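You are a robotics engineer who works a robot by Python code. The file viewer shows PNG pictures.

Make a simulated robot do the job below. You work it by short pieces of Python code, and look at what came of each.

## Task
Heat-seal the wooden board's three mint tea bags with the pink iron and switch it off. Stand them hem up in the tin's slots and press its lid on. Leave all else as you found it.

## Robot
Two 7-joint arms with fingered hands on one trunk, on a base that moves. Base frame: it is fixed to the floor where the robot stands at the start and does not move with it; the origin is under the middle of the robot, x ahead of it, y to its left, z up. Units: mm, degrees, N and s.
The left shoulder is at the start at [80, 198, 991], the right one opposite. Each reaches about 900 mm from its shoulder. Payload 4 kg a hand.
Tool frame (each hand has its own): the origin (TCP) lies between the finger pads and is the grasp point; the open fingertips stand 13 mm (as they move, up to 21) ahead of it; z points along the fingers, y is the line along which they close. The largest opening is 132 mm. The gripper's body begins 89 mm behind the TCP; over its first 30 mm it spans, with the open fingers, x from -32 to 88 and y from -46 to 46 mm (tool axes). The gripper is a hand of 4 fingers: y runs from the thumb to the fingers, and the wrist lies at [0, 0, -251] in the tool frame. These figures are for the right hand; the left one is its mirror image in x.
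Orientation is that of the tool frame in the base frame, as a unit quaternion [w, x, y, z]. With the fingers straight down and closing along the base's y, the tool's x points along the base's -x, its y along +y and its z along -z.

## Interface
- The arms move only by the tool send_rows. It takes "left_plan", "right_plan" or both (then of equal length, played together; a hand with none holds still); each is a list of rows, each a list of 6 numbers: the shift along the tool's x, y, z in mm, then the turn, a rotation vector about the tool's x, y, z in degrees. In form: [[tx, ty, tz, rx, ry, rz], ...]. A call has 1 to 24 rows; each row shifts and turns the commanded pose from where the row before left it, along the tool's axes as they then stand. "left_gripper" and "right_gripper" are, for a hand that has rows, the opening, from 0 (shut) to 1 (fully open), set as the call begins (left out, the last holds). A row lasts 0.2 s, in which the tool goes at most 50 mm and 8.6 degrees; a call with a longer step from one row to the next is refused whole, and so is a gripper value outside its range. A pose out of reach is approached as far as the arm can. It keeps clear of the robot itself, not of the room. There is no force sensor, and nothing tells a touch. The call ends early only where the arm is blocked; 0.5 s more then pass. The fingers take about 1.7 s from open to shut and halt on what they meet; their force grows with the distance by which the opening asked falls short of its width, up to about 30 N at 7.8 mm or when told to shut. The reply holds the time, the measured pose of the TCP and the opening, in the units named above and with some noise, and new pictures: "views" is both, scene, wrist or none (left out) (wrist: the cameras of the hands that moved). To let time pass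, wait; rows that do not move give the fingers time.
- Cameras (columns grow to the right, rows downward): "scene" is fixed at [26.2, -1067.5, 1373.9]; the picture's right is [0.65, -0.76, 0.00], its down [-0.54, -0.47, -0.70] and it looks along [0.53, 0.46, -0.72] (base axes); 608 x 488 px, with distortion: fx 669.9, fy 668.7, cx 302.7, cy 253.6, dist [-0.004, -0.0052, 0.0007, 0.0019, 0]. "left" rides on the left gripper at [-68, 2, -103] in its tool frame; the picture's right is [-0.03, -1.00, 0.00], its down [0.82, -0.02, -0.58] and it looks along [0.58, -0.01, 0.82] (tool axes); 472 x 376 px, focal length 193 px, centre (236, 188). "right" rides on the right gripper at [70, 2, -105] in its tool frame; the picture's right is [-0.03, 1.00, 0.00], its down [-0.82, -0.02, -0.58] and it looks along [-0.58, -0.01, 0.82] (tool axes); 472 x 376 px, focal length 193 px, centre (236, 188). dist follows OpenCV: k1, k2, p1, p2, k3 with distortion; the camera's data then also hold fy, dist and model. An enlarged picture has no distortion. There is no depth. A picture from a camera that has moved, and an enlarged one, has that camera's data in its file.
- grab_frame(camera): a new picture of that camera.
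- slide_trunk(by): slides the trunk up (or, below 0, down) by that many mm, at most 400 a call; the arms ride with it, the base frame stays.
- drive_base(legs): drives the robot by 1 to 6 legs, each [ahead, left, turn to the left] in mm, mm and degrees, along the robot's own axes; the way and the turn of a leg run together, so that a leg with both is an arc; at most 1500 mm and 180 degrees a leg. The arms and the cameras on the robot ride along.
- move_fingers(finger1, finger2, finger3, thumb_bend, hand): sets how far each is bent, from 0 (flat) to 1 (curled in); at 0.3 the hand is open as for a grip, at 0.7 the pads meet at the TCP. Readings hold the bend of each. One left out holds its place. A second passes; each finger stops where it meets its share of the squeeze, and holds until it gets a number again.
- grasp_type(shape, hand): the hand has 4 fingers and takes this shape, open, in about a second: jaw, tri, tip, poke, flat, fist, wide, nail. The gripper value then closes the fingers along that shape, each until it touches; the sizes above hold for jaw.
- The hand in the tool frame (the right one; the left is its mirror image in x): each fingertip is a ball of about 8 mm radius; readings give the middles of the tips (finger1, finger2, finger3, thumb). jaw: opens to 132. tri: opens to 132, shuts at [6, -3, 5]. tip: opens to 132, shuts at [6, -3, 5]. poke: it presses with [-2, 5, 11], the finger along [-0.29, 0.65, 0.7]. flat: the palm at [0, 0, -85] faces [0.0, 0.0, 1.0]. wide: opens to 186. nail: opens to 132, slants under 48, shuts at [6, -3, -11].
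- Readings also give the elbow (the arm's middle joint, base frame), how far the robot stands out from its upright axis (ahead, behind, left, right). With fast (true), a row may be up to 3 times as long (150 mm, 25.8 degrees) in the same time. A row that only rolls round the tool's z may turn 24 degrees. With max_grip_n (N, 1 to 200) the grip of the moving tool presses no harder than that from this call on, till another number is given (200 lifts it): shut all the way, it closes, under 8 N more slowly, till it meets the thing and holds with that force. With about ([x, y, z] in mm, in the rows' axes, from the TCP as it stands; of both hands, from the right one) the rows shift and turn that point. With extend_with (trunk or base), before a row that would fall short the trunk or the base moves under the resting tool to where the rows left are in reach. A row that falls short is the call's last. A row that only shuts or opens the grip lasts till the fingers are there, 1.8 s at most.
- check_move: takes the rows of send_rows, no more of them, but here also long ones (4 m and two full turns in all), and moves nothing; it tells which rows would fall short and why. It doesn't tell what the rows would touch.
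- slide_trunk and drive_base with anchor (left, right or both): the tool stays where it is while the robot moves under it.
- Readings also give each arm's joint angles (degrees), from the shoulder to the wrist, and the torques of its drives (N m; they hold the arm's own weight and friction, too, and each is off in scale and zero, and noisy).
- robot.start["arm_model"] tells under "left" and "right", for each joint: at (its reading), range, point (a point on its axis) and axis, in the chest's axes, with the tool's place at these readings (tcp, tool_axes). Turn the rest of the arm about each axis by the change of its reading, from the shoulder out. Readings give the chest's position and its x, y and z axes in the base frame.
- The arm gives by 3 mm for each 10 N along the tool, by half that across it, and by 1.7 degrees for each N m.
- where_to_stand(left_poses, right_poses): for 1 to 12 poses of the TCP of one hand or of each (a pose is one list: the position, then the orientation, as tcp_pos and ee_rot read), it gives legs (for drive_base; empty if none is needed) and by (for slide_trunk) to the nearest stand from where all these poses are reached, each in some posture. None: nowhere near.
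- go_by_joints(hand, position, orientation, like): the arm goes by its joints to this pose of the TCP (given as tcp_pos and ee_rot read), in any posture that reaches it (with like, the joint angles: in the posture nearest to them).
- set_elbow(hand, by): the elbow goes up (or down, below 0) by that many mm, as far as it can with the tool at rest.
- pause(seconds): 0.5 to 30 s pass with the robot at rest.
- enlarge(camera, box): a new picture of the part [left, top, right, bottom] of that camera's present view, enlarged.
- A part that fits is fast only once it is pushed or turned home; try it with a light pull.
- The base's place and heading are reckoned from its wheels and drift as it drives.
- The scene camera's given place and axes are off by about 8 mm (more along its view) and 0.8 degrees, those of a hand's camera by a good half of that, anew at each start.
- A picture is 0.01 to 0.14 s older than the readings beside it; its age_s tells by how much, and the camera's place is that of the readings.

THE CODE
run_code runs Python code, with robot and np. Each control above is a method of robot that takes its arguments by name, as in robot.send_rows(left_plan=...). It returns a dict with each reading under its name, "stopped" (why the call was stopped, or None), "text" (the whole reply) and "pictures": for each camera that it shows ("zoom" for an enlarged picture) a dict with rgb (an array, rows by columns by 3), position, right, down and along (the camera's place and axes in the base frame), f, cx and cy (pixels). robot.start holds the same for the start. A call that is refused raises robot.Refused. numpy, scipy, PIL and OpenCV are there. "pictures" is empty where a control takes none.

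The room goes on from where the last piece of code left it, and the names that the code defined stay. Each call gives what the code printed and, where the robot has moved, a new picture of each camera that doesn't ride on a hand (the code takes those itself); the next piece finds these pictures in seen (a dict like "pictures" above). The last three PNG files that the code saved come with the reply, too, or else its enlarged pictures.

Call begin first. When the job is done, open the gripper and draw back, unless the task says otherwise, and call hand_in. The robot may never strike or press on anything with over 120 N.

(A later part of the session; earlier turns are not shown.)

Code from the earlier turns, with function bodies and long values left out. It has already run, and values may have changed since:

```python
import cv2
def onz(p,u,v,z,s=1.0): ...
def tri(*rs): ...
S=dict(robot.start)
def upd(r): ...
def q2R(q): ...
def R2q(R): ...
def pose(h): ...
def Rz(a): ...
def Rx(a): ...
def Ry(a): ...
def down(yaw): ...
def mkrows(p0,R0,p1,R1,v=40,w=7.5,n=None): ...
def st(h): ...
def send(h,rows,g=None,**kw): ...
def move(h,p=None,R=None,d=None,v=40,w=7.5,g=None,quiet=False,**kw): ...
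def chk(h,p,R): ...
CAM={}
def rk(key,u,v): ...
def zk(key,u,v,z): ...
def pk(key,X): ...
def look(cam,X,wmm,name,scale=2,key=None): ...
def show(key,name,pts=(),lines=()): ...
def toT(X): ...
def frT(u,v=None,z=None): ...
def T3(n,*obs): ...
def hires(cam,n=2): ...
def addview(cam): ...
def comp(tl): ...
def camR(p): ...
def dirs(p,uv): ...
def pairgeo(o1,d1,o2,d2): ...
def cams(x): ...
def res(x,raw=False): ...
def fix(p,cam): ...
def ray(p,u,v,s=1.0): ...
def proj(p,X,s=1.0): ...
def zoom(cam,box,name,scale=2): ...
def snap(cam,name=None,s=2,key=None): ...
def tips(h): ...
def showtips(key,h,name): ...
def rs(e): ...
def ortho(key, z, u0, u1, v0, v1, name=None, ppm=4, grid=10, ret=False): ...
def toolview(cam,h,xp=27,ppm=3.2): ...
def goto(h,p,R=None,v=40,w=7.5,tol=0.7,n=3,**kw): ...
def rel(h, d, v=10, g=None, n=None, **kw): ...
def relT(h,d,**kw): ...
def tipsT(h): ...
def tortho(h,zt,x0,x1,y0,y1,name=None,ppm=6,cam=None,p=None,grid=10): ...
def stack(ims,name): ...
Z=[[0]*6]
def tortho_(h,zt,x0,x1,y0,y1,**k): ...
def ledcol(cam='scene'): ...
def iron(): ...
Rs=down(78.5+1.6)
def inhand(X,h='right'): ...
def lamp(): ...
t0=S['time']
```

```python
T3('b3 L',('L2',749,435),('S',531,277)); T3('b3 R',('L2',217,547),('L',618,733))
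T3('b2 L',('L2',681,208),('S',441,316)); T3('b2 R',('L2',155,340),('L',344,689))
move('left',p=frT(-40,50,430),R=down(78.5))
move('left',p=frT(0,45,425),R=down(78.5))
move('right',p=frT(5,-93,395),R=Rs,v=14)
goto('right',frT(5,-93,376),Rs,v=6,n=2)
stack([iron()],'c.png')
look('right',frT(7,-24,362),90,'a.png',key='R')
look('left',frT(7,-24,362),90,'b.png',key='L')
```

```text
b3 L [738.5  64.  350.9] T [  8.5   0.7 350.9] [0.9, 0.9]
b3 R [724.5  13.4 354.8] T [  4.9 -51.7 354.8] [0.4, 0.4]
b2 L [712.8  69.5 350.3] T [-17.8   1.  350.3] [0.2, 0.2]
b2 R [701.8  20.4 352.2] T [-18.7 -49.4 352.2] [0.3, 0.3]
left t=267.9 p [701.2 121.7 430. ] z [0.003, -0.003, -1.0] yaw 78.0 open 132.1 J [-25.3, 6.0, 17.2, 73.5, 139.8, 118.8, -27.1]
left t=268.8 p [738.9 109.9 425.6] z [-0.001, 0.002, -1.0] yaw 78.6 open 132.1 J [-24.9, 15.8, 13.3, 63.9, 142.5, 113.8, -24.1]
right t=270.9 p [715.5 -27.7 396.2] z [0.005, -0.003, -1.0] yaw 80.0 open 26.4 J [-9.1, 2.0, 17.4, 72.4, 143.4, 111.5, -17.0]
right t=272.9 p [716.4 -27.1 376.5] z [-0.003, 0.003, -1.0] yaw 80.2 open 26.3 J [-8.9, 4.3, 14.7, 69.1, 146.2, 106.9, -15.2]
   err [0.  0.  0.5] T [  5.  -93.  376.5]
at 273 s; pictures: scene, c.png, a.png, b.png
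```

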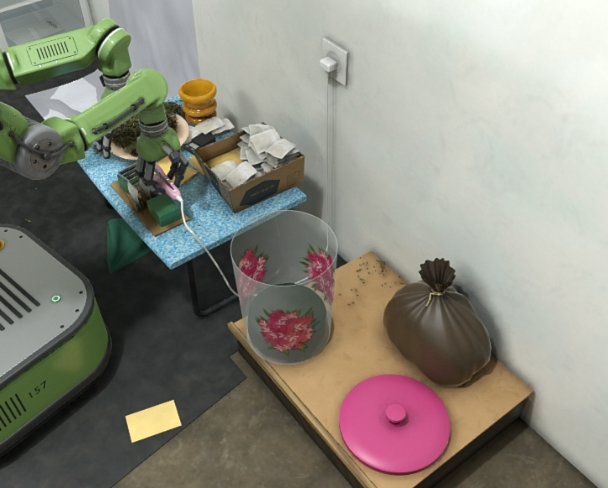

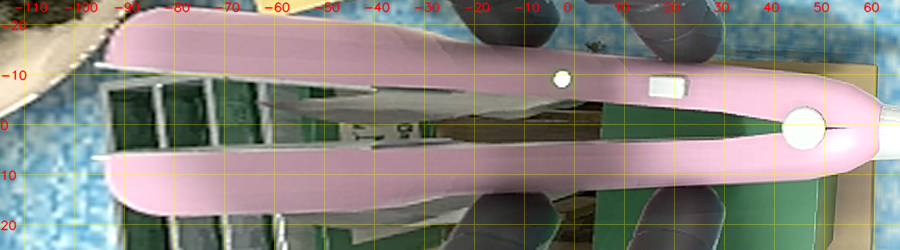

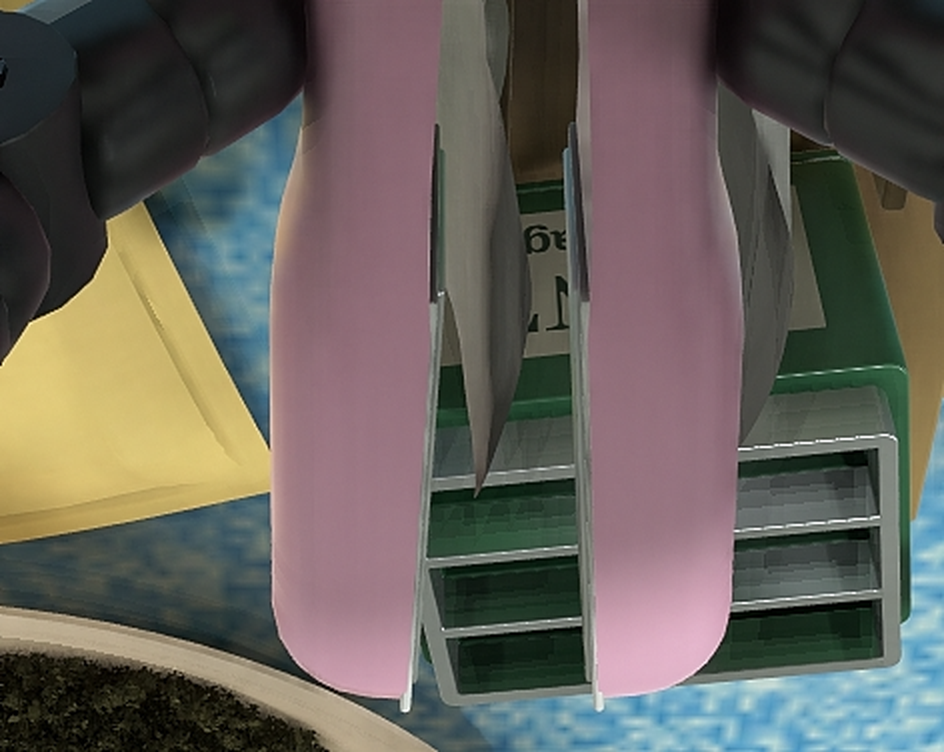

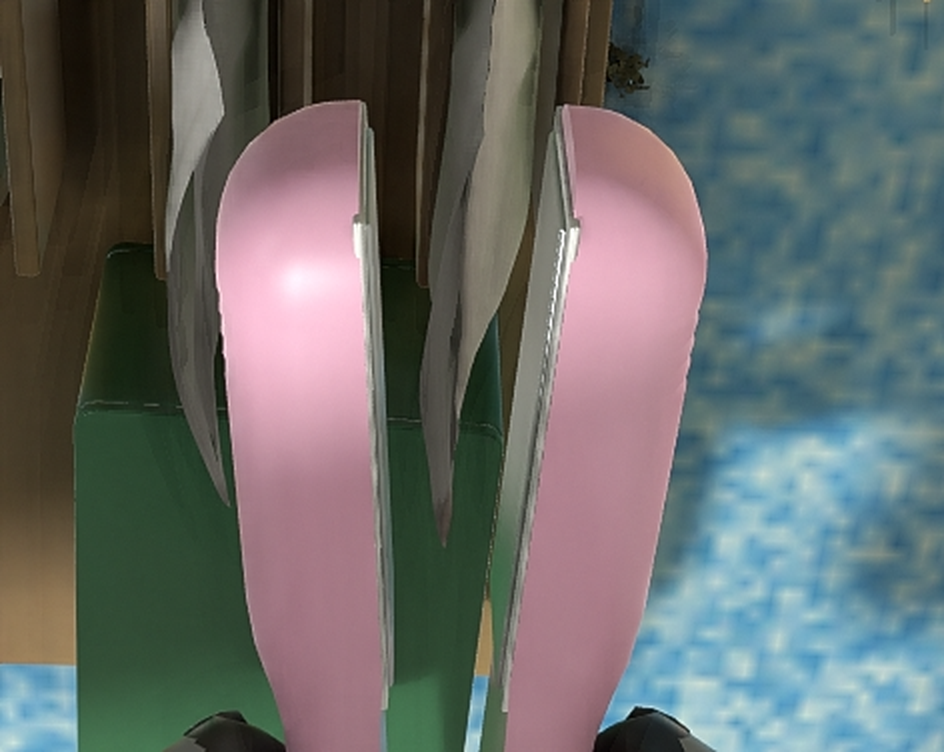

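```python
c=[T3('far tip top',('R',405,710),('L',576,220)),T3('near tip top',('R',598,709),('L',356,217)),
T3('far rear top',('R',434,303),('L',505,714)),T3('near rear top',('R',585,302),('L',384,709))]
for X in c: print(inhand(X))
T3('b3 L',('R',476,497),('L',483,132))
relT('right',[0.5,-1,-18.5],v=4); print(toT(pose('right')[0]),S['time'])
look('left',frT(7,-24,352),90,'a.png',key='L')
t0=S['time']; send('right',Z,g=0,max_grip_n=200); print(S['time']-t0,S['right_fingertips'])
upd(robot.pause(seconds=4.0))
look('left',frT(7,-24,352),90,'c.png',key='Lc'); look('right',frT(7,-24,352),90,'/tmp/t.png',key='Rc')
upd(robot.pause(seconds=1.0))
send('right',Z,g=0,max_grip_n=2.4); print(S['time']-t0); upd(robot.pause(seconds=1.0)); print(S['right_fingertips'])
show('L','a.png'); show('Lc','c.png')
look('left',frT(7,-24,352),90,'b.png',key='L')
```

```text
far tip top [745.1  68.3 377.1] T [ 14.1   6.2 377.1] [0.3, 0.3]
near tip top [726.4  71.9 377.3] T [ -4.9   6.1 377.3] [0.5, 0.5]
far rear top [730.3  11.1 379.8] T [ 11.  -52.8 379.8] [0.3, 0.3]
near rear top [718.5  13.7 379.6] T [ -1.  -52.6 379.6] [0.4, 0.4]
[-98.9 -12.   -0.4]
[-99.3   7.   -0.5]
[-40.   -7.2  -3.2]
[-40.5   4.9  -2.9]
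b3 L [736.9  64.9 355.6] T [  6.8   1.3 355.6] [0.4, 0.4]
[  6.8 -93.9 359.1] 274.4
0.7000000000000455 [[17.9, 17.3, 3.5], [-18.4, 16.1, 2.4], [-18.2, -17.4, 3.5], [18.7, -15.6, 3.9]]
6.7000000000000455
[[18.7, 20.6, 3.9], [-18.7, 21.6, 5.0], [-18.0, -23.3, 4.7], [18.2, -20.6, 5.2]]
at 283 s; pictures: scene, a.png, c.png, b.png
```

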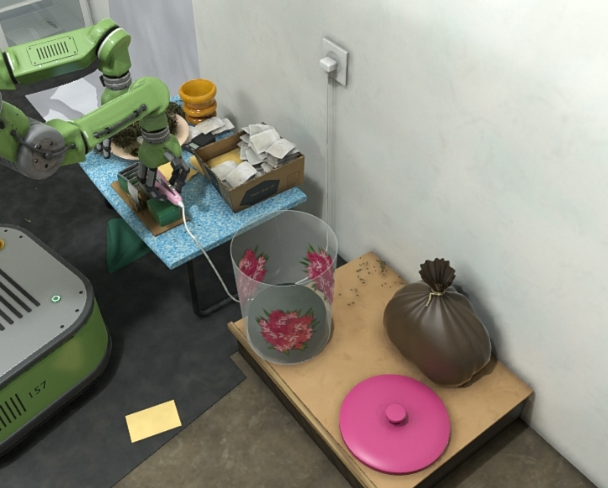

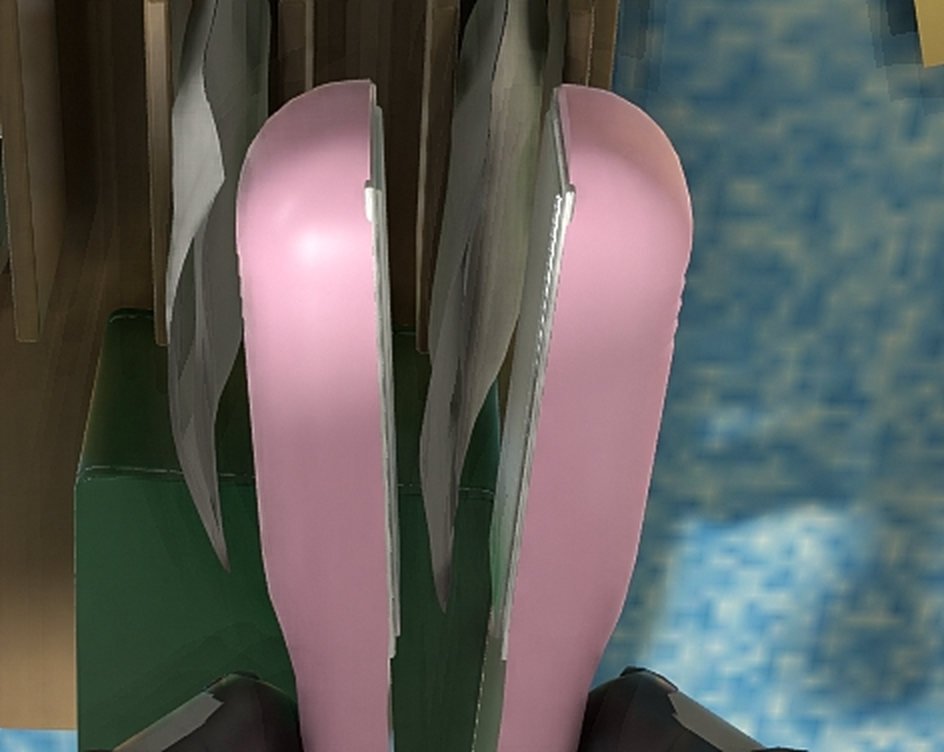

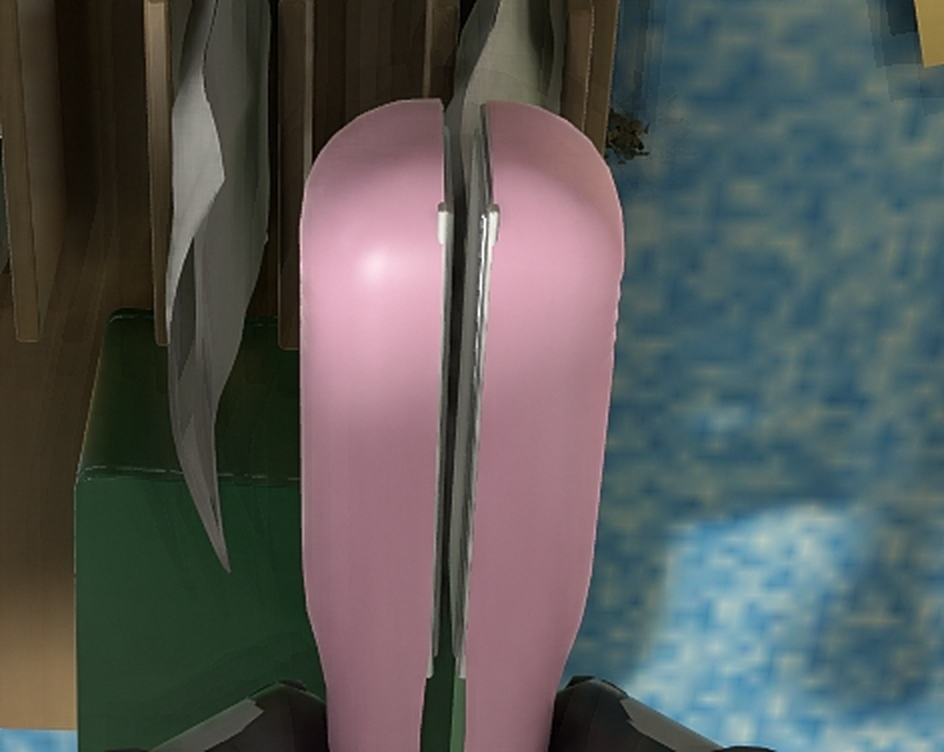

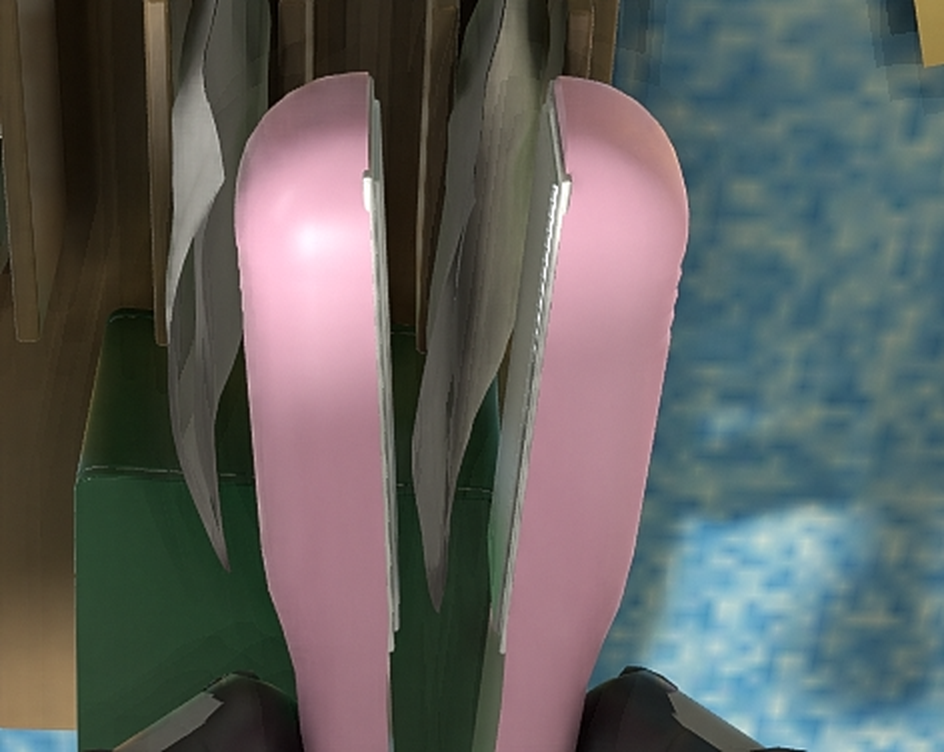

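```python
rel('right',[0,0,30],v=6)
relT('right',[10,-105,15],v=20)
move('left',p=frT(0,-55,405),R=down(78.5))
look('left',frT(-5,-24,350),80,'a.png',key='L')
move('left',p=frT(-30,0,430),R=down(78.5))
move('left',p=frT(-45,-10,400),R=down(160))
look('left',frT(5,-24,345),80,'b.png',key='L2')
look('scene',frT(-5,-24,340),110,'c.png',scale=1.6,key='S')
```

```text
left t=287.6 p [719.1  11.9 402.9] z [-0.001, 0.002, -1.0] yaw 78.6 open 132.1 J [-36.1, 26.5, 6.2, 52.7, 147.9, 102.8, -7.4]
left t=288.6 p [700.9  70.7 431.1] z [0.005, -0.003, -1.0] yaw 78.7 open 132.1 J [-31.2, 11.5, 15.5, 68.2, 141.2, 116.4, -19.1]
left t=291.3 p [684.3  63.2 402.3] z [0.004, -0.001, -1.0] yaw 160.0 open 132.1 J [-33.3, 12.9, 8.4, 70.1, 143.8, 111.1, 67.0]
at 291 s; pictures: scene, a.png, b.png, c.png
```

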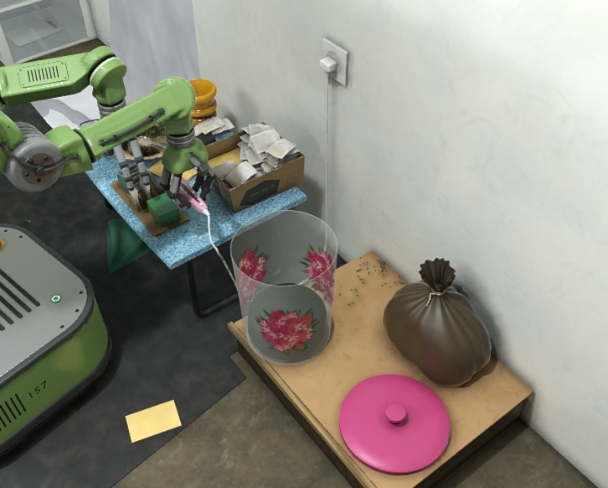

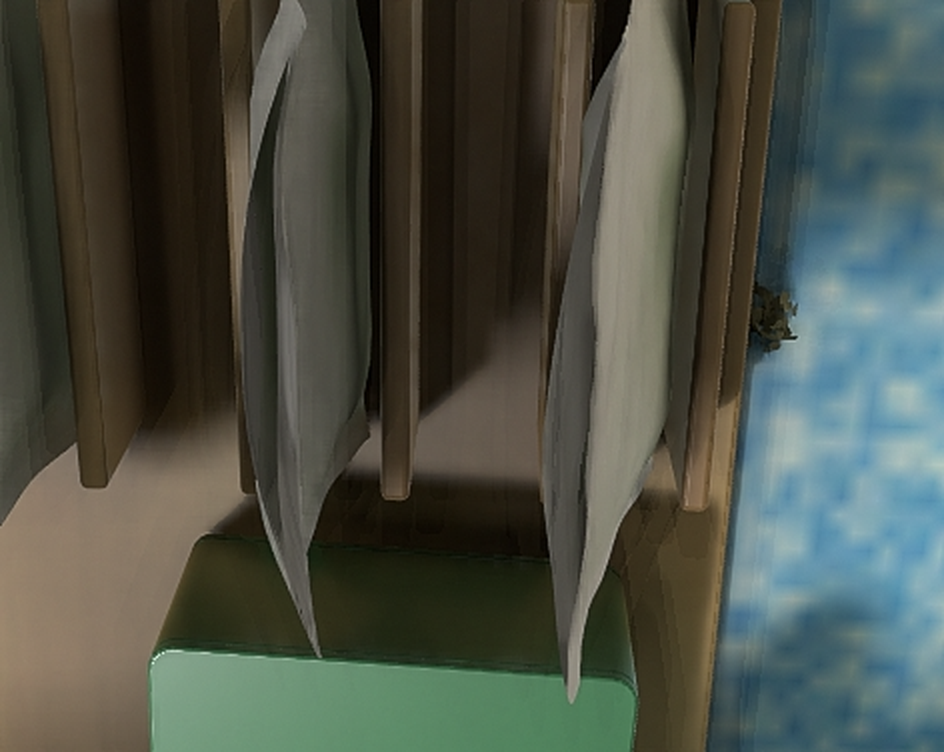

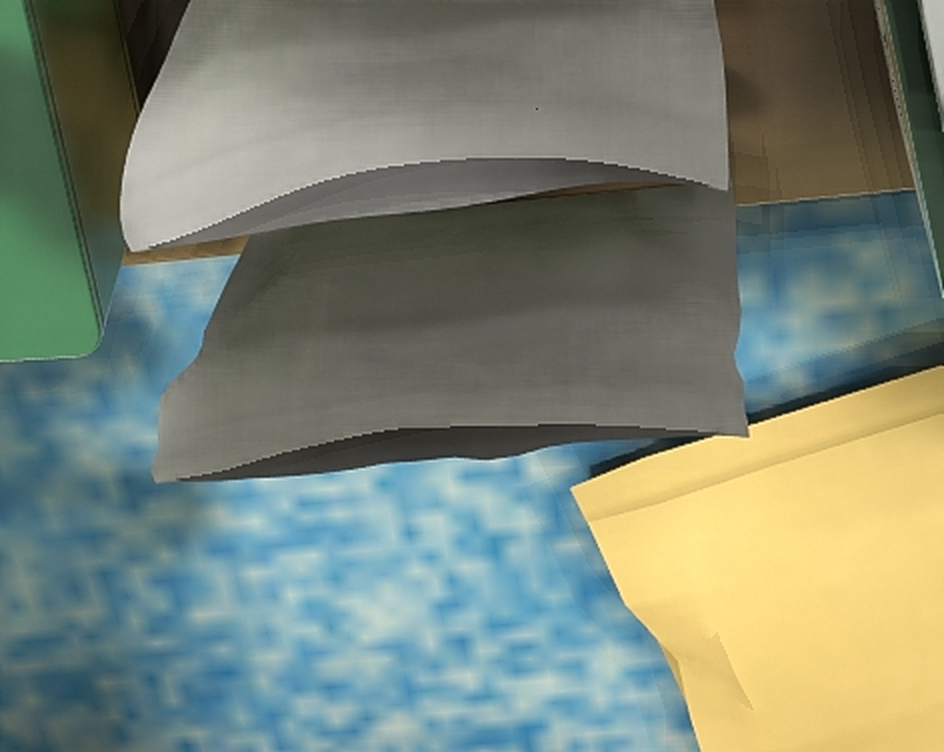

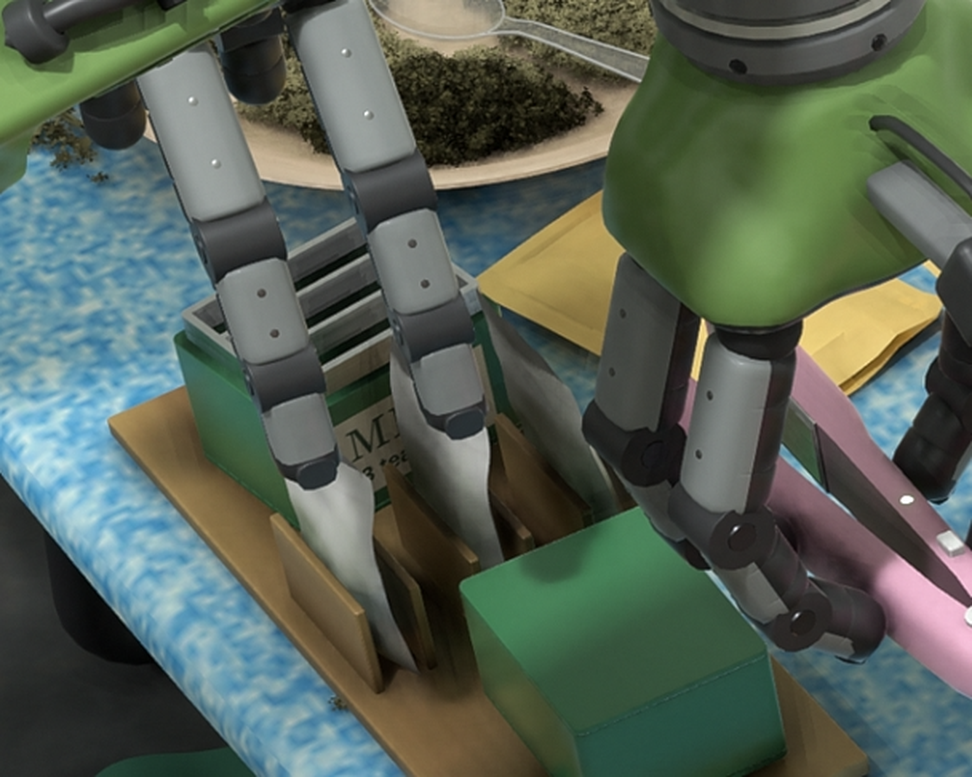

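```python
move('left',p=frT(-30,-20,420),R=down(78.5))
ims=[]
for u in (-22,-14,-6):
    move('left',p=frT(u,-62,385),R=down(78.5),quiet=True)
    z=look('left',frT(3,-26,352),70,'/tmp/t.png',key='L')
    im=z['rgb'].astype(float); im=np.clip(255*(im/np.percentile(im,99))**0.6,0,255).astype(np.uint8)
    ims.append(cv2.resize(im[:,150:330],None,fx=2.4,fy=2.4,interpolation=cv2.INTER_CUBIC))
stack([np.hstack(ims)],'a.png')
stack([iron()],'c.png')
```

```text
left t=294.0 p [695.9  52.8 418.4] z [-0.007, 0.005, -1.0] yaw 78.3 open 132.1 J [-33.7, 13.8, 14.3, 64.2, 142.7, 113.3, -15.3]
at 296 s; pictures: scene, t.png, a.png, c.png
```

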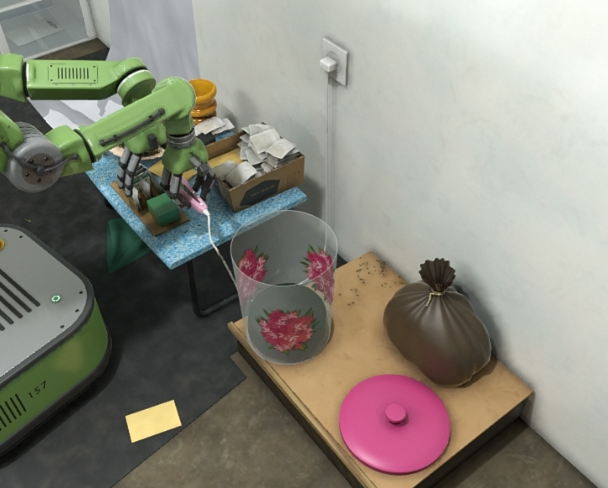

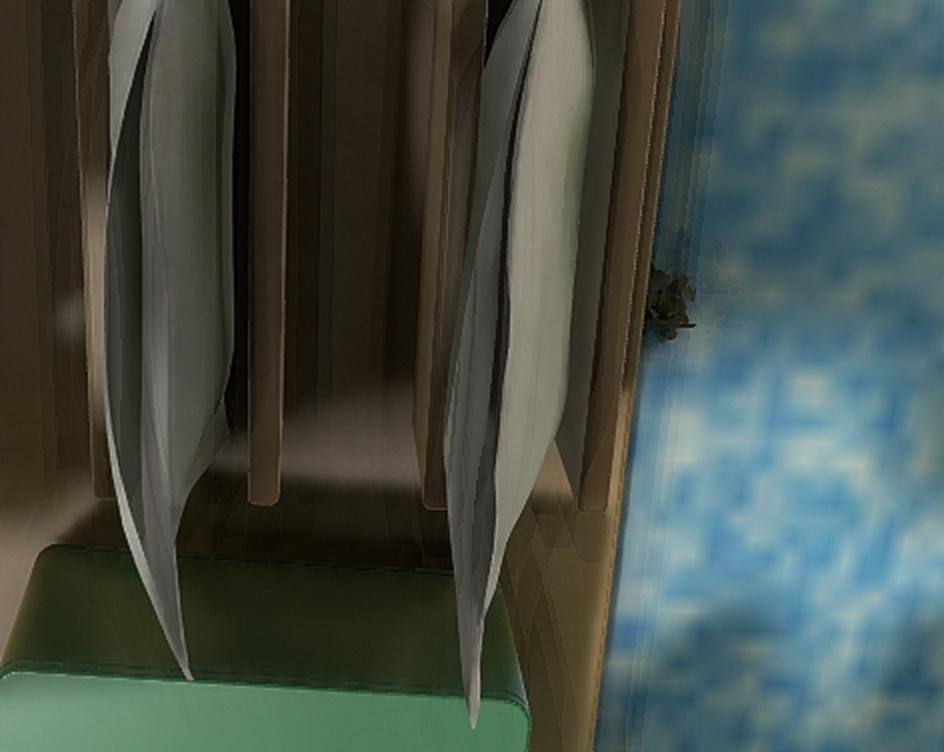

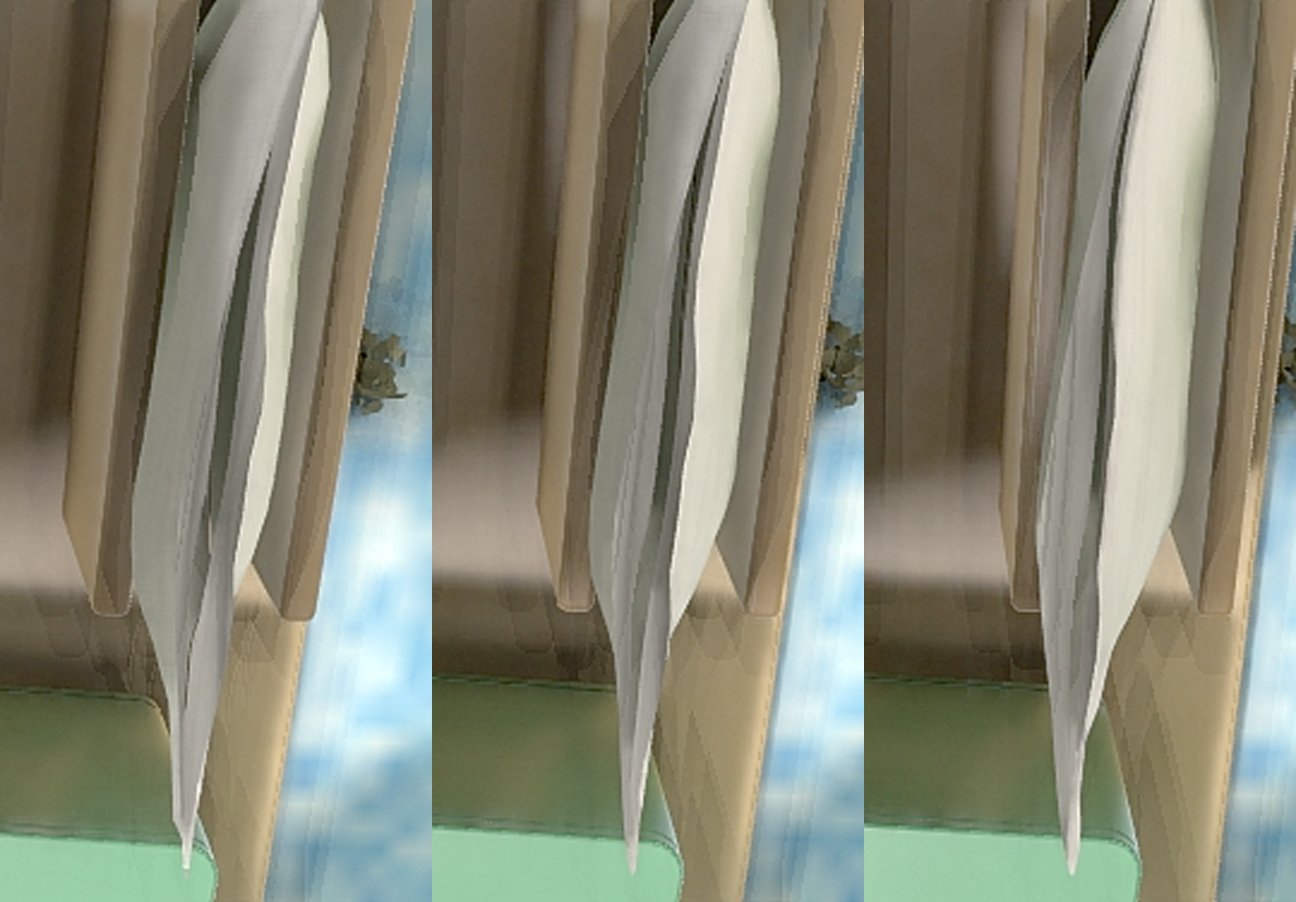

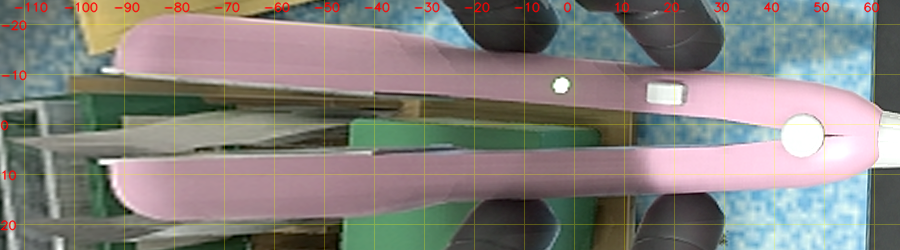

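```python
def enh(z,sl=None,fx=2.4,g=0.7):
    im=z['rgb'].astype(float); im=np.clip(255*(im/np.percentile(im,99))**g,0,255).astype(np.uint8)
    if sl is not None: im=im[sl]
    return cv2.resize(im,None,fx=fx,fy=fx,interpolation=cv2.INTER_CUBIC)
def lookq(cam,X,wmm,key=None):
    p=snap(cam); u,v=proj(p,X); d=(np.array(X)-p['position'])@p['along']; H,W=p['rgb'].shape[:2]
    hw=max(W/12,wmm/2*p['f']/d); hh=hw*H/W; u=np.clip(u,hw,W-hw); v=np.clip(v,hh,H-hh)
    z=fix(robot.enlarge(camera=cam,box=[int(round(b)) for b in (u-hw,v-hh,u+hw,v+hh)])['pictures']['zoom'],cam); z['s']=2 if cam!='scene' else 1.6
    if key: CAM[key]=z
    return z
def inspect(ub,offs=(-10,-2,6)):
    ims=[]
    for du in offs:
        move('left',p=frT(ub+du,-75,388),R=down(78.5),quiet=True)
        ims.append(enh(lookq('left',frT(ub,-23,352),78),np.s_[:,170:302],2.2))
    return np.hstack(ims)
B2_0=inspect(-21); stack([B2_0],'a.png')
move('left',p=frT(-21,35,410),R=down(78.5))
B2s_0=enh(lookq('scene',frT(-21,-24,340),90),fx=1.4); B2l_0=enh(lookq('left',frT(-21,-24,350),80),np.s_[:,150:322],2.2)
move('right',p=frT(-22,-94,400),R=Rs,v=14)
Rs2=Rz(-11.5)@Rx(1.5)@Rz(11.5)@Rs
goto('right',frT(-22,-94,378),Rs2,v=6,n=2)
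look('right',frT(-21,-24,362),90,'b.png',key='R')
look('left',frT(-21,-24,362),90,'c.png',key='L')
```

```text
left t=299.2 p [715.9 101.6 411.2] z [0.003, -0.0, -1.0] yaw 78.2 open 132.1 J [-27.0, 11.4, 15.2, 65.1, 143.6, 111.5, -21.2]
right t=301.2 p [688.3 -22.9 401.1] z [-0.003, 0.0, -1.0] yaw 80.2 open 25.0 J [-10.3, -3.7, 20.0, 77.2, 142.1, 114.6, -17.7]
right t=303.6 p [689.6 -22.6 377.6] z [0.001, 0.03, -1.0] yaw 80.3 open 25.3 J [-9.2, -2.0, 16.9, 74.7, 147.0, 108.0, -15.5]
   err [-0.1  0.1 -0.4] T [-22.1 -93.9 377.6]
at 304 s; pictures: scene, a.png, b.png, c.png
```

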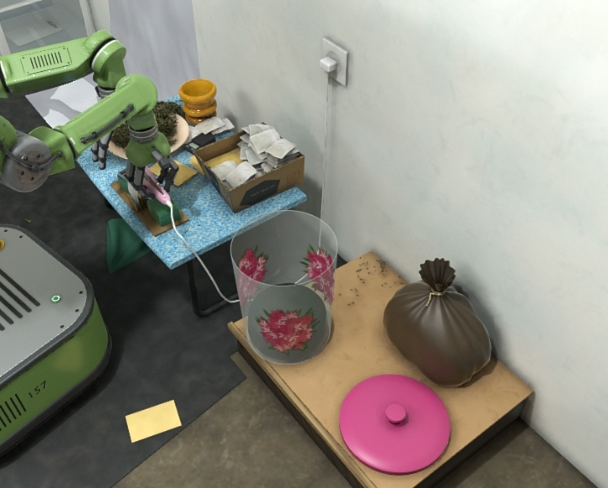

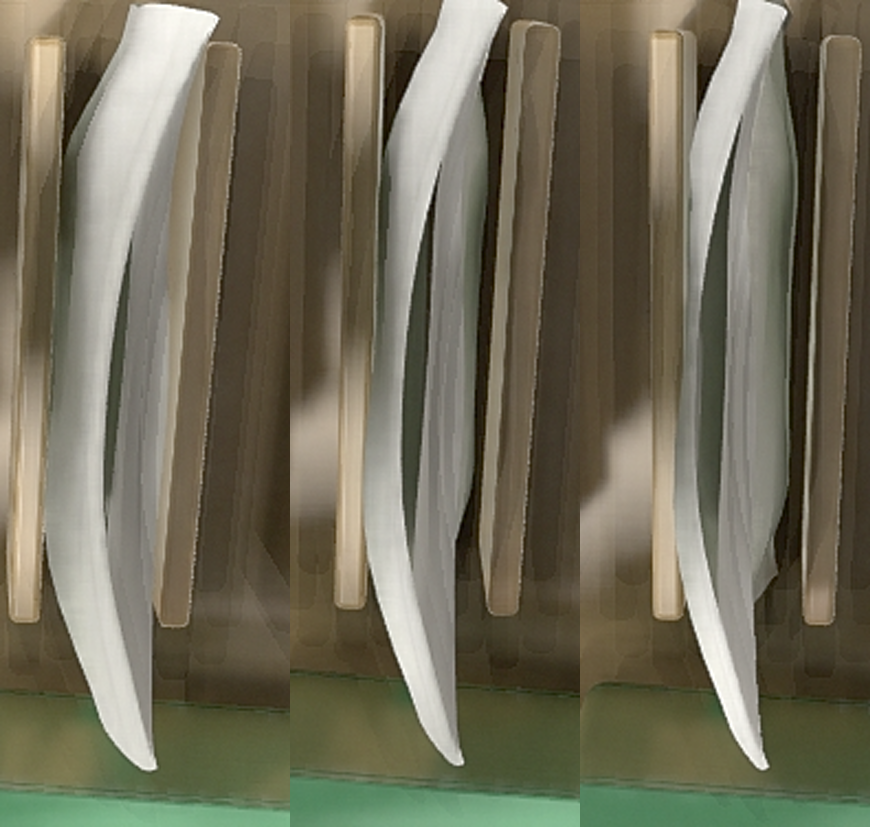

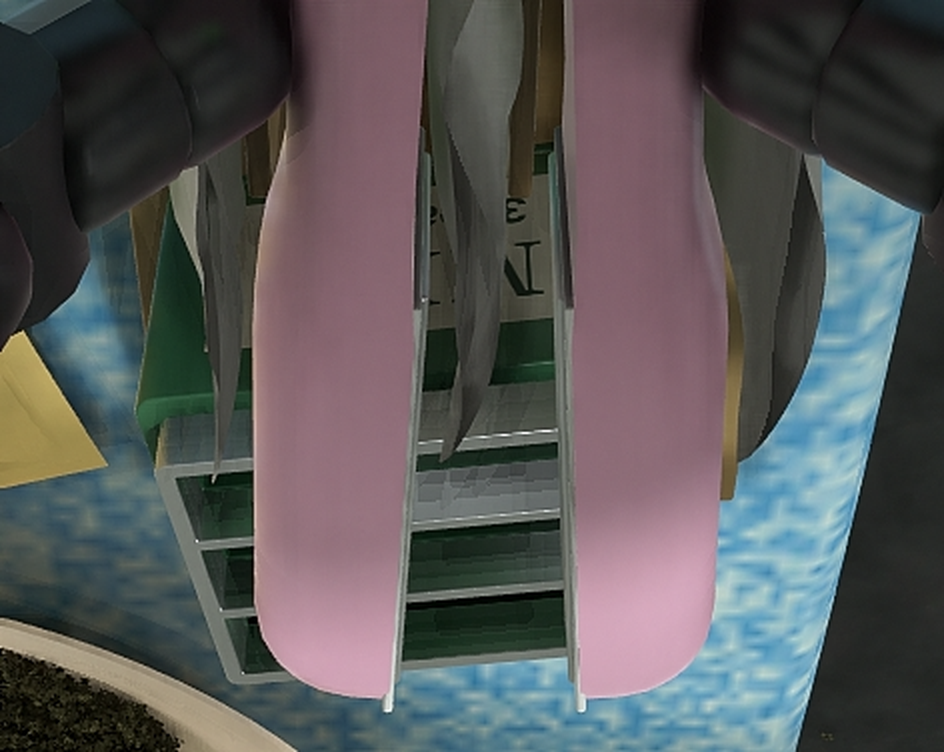

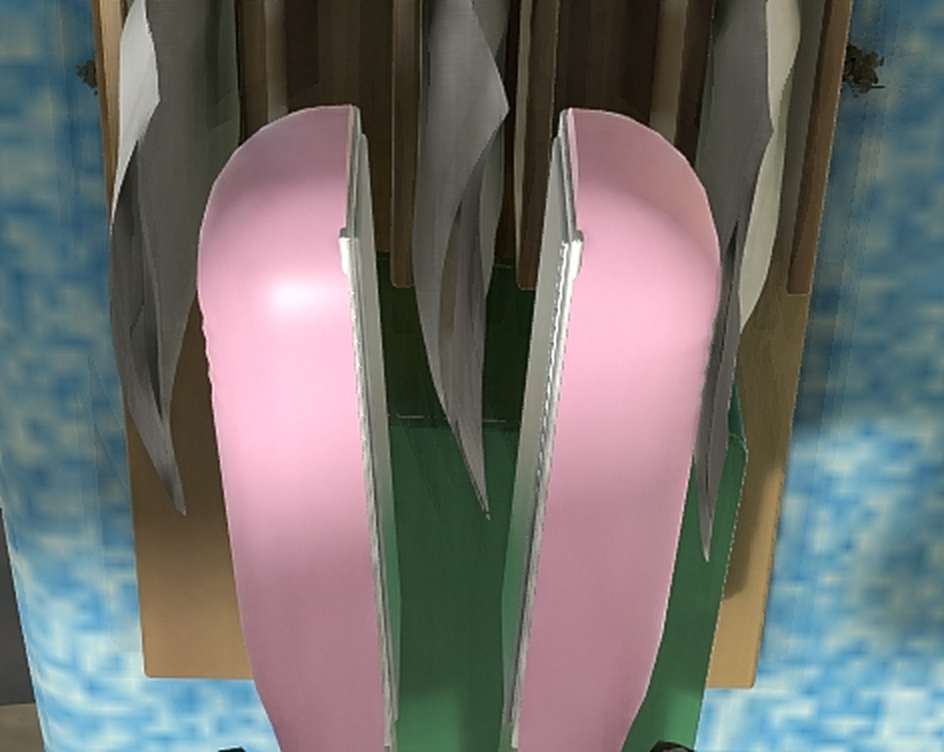

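```python
c=[T3('far tip top',('R',387,711),('L',579,233)),T3('near tip top',('R',581,711),('L',345,231)),
T3('far rear top',('R',418,309),('L',513,748)),T3('near rear top',('R',569,309),('L',389,748))]
for X in c: print(inhand(X))
T3('b2 L',('R',442,462),('L',508,108));T3('b2 R',('R',447,136),('L',489,519))
relT('right',[0.3,0,-24],v=4); print(toT(pose('right')[0]),S['time'])
look('left',frT(-21,-24,352),90,'b.png',key='L')
t0=S['time']; send('right',Z,g=0,max_grip_n=200); lookq('left',frT(-21,-24,352),90,key='Lc')
send('right',Z,g=0,max_grip_n=2.4); print(S['time']-t0); upd(robot.pause(seconds=1.0))
rel('right',[0,0,30],v=6); relT('right',[25,-105,15],v=20)
show('Lc','c.png')
B2_1=inspect(-21); stack([B2_1],'a.png')
```

```text
far tip top [718.6  72.8 378.7] T [-12.7   5.4 378.7] [0.5, 0.5]
near tip top [699.9  76.5 378.9] T [-31.8   5.3 378.9] [0.6, 0.6]
far rear top [703.6  15.5 380.7] T [-16.  -53.8 380.7] [0.6, 0.6]
near rear top [691.9  17.8 380.8] T [-27.9 -53.8 380.8] [0.6, 0.6]
[-98.9 -12.6   1.7]
[-99.4   6.5   1.7]
[-40.   -7.4  -1.9]
[-40.3   4.5  -2. ]
b2 L [712.4  69.6 352.2] T [-18.2   1.  352.2] [0.4, 0.4]
b2 R [702.4  21.6 354.3] T [-18.4 -48.1 354.3] [0.5, 0.5]
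[-21.7 -94.6 353.5] 305.2
2.1999999999999886
at 315 s; pictures: scene, b.png, c.png, a.png
```

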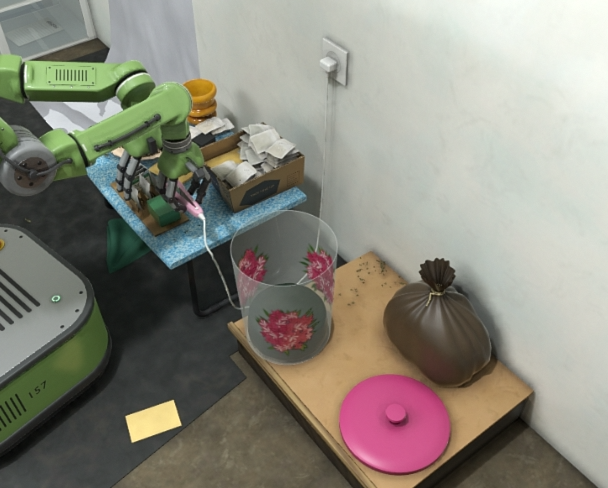

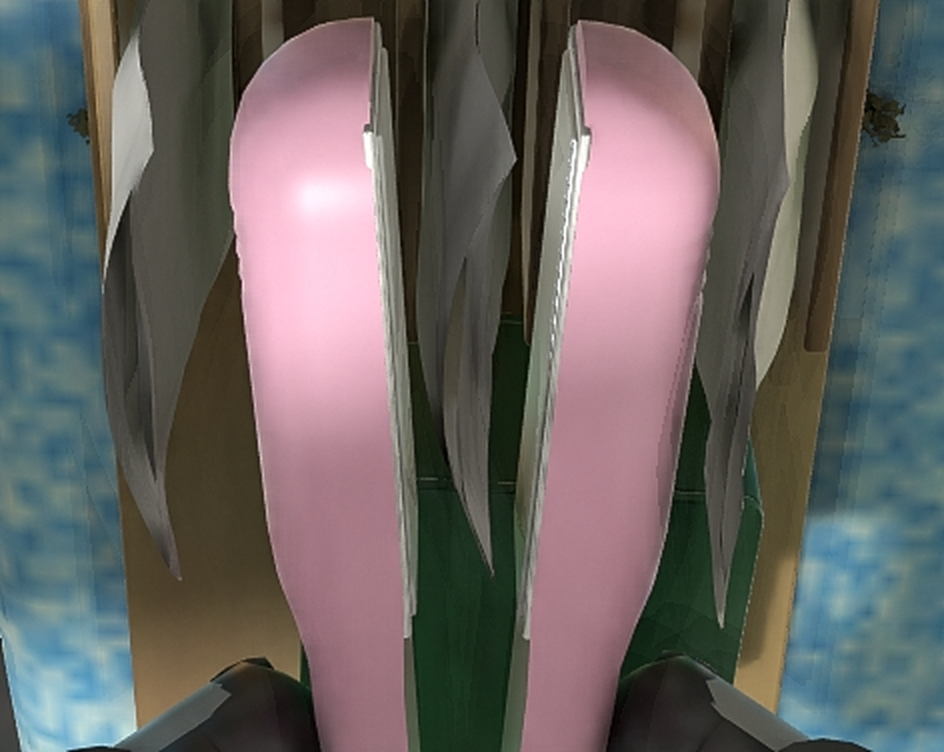

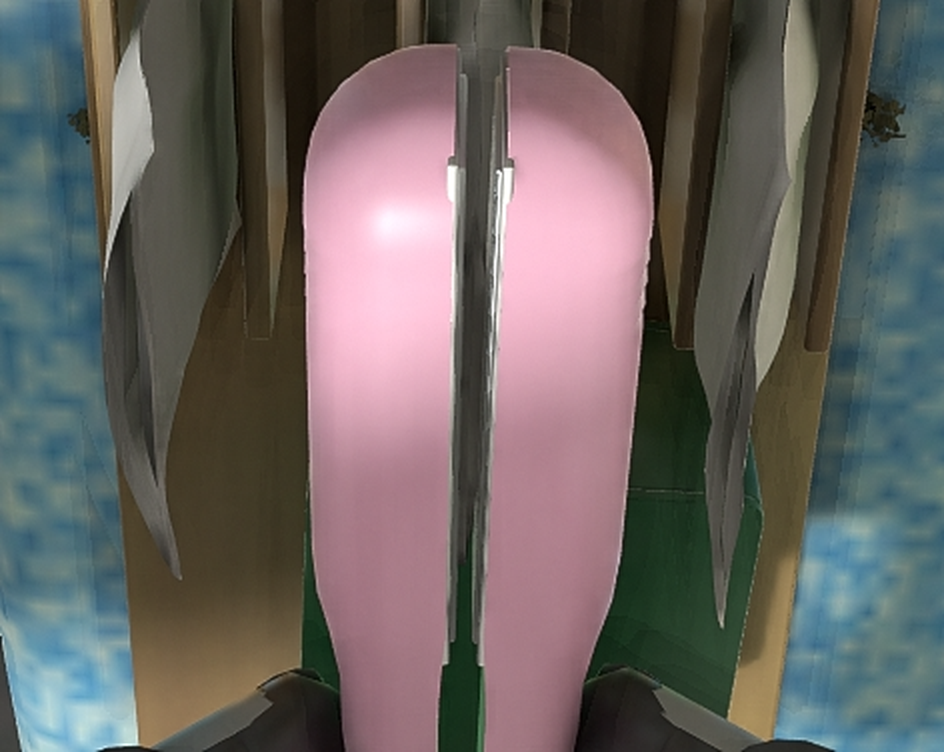

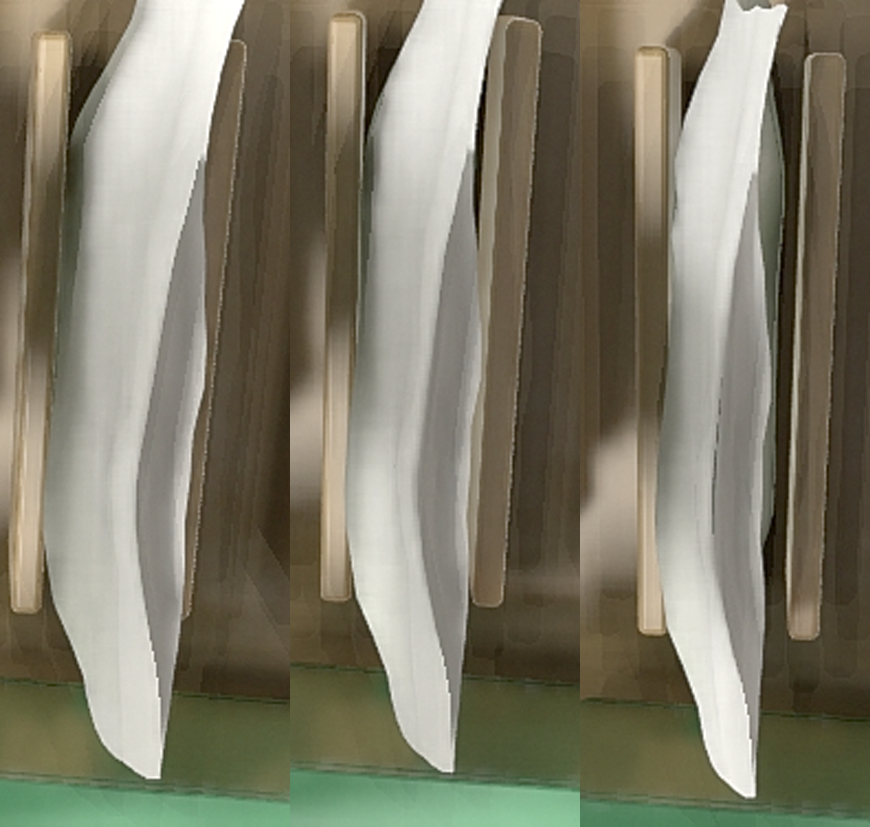

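```python
B2_1b=inspect(-21,(10,16,22)); stack([B2_1b],'a.png')
move('left',p=frT(-40,-20,420),R=down(78.5),quiet=True)
move('left',p=frT(-75,-20,385),R=down(168.5))
z=lookq('left',frT(-20,-24,345),80,key='L2'); stack([enh(z,fx=2.2)],'b.png')
move('left',p=frT(-85,-22,372),R=Rz(-11.5)@Ry(-20)@down(180))
z=lookq('left',frT(-20,-24,345),80,key='L3'); stack([enh(z,fx=2.2)],'c.png')
```

```text
POS ERR [-3.2 -2.2  1.1]
left t=320.9 p [654.1  60.5 385.4] z [-0.004, 0.0, -1.0] yaw 168.9 open 132.1 J [-35.7, 8.7, 10.0, 70.1, 145.7, 107.7, 80.0]
left t=322.0 p [642.5  61.1 370.9] z [0.336, -0.066, -0.94] yaw 168.3 open 132.1 J [-43.0, -5.5, 8.0, 84.6, 145.2, 83.0, 99.4]
at 322 s; pictures: scene, a.png, b.png, c.png
```

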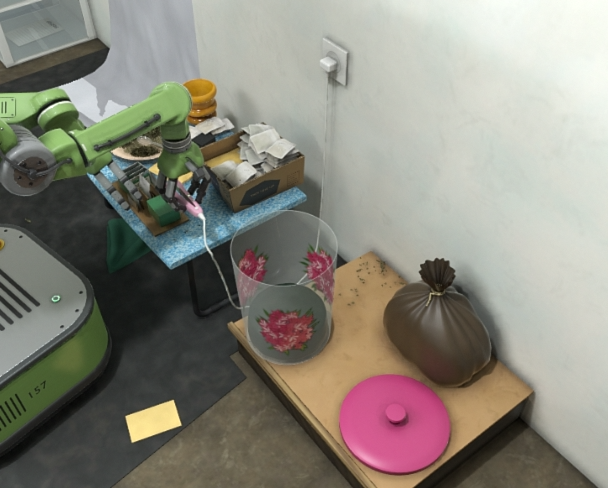

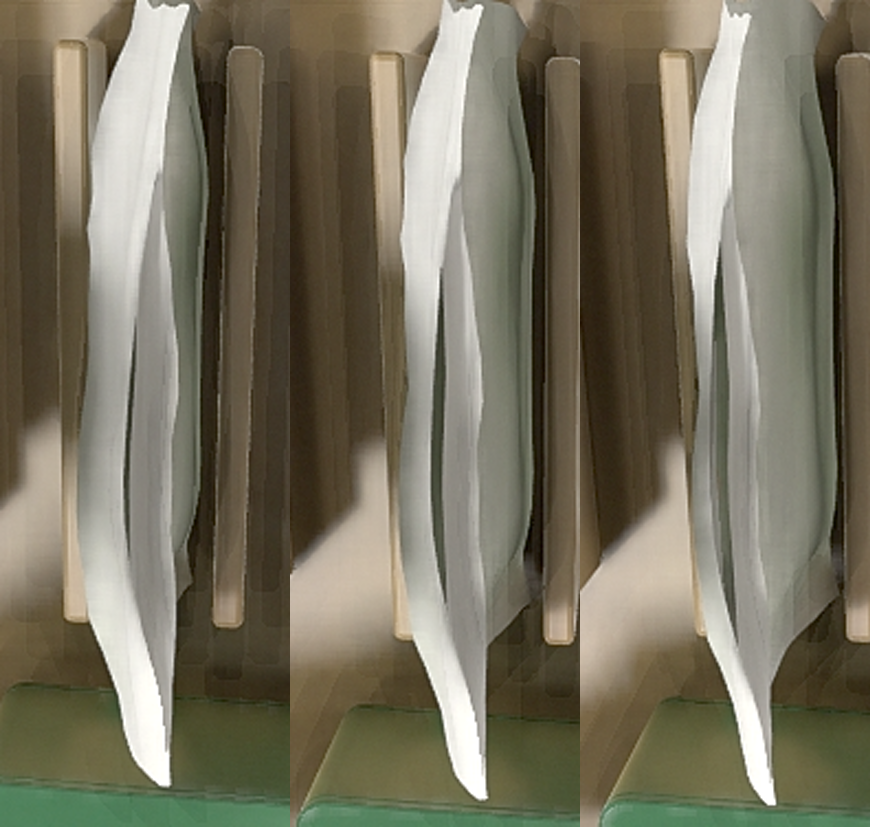

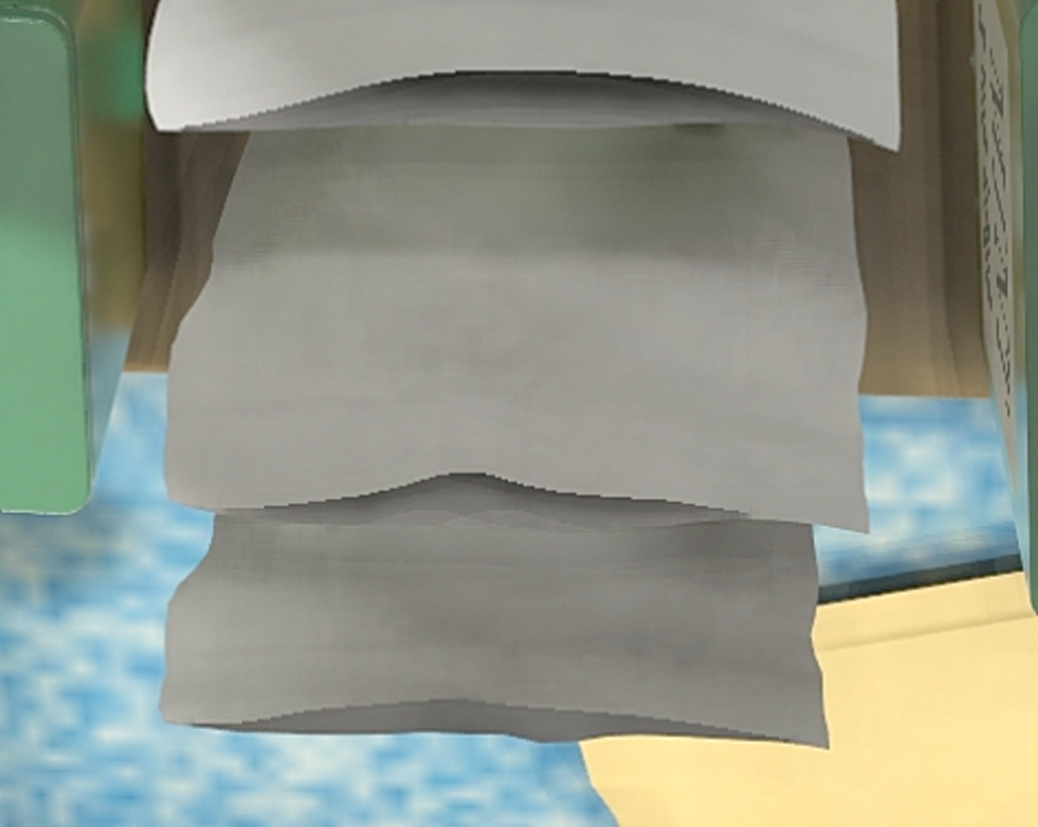

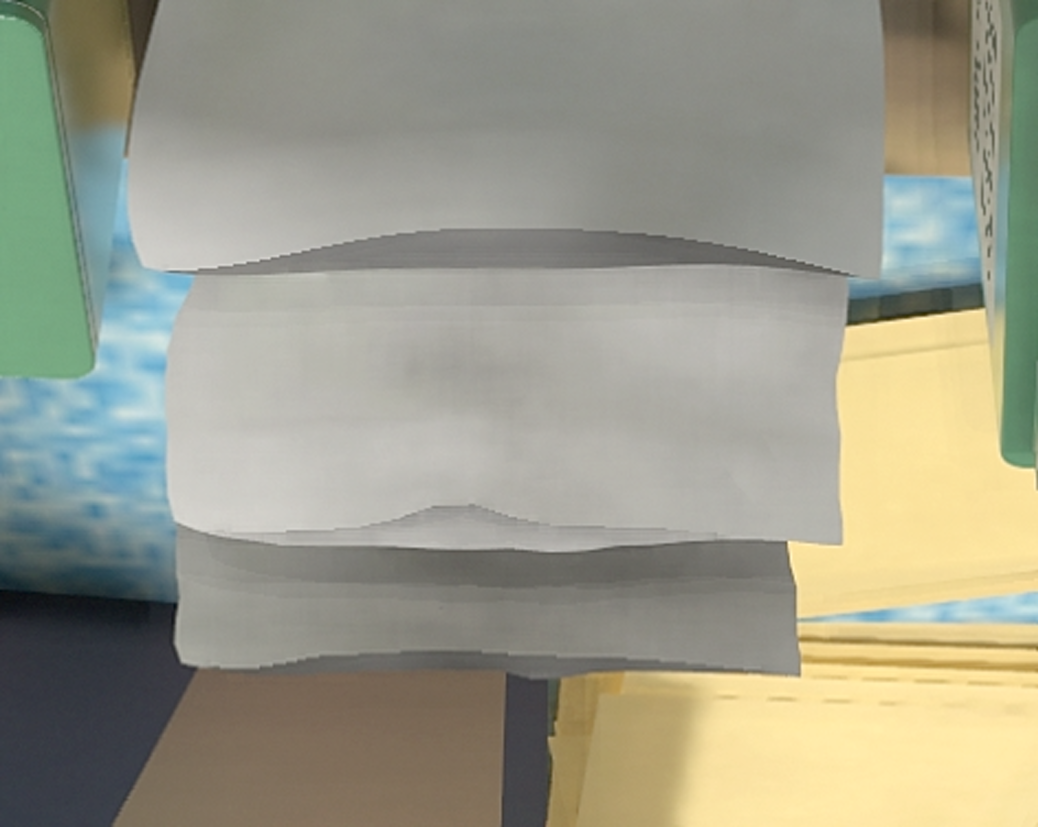

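```python
move('left',p=frT(-85,-22,410),R=down(168.5),quiet=True)
move('left',p=frT(-55,-50,410),R=down(78.5),quiet=True)
B1_0=inspect(-52,(-8,0,8))
send('left',Z*2,g=0.13); print(S['left_opening'],S['left_fingertips'])
goto('left',frT(-52.7,-42,375),down(78.5),v=15)
look('left',frT(-52,-24,355),80,'b.png',key='L')
stack([B1_0],'a.png')
```

```text
POS ERR [-1.6 -1.1  2.9]
  POS ERR [ 2.1  1.4 -2.3]
16.6 [[-17.3, 16.4, 5.2], [18.5, 16.2, 4.6], [17.6, -15.5, 5.3], [-18.6, -17.7, 4.8]]
left t=334.5 p [670.6  35.6 374.1] z [0.0, 0.003, -1.0] yaw 78.4 open 16.8 J [-37.4, 13.6, 12.2, 58.4, 148.5, 101.1, -5.6]
   err [ 0.6  1.3 -0.9] T [-52.3 -40.7 374.1]
at 335 s; pictures: scene, b.png, a.png
```

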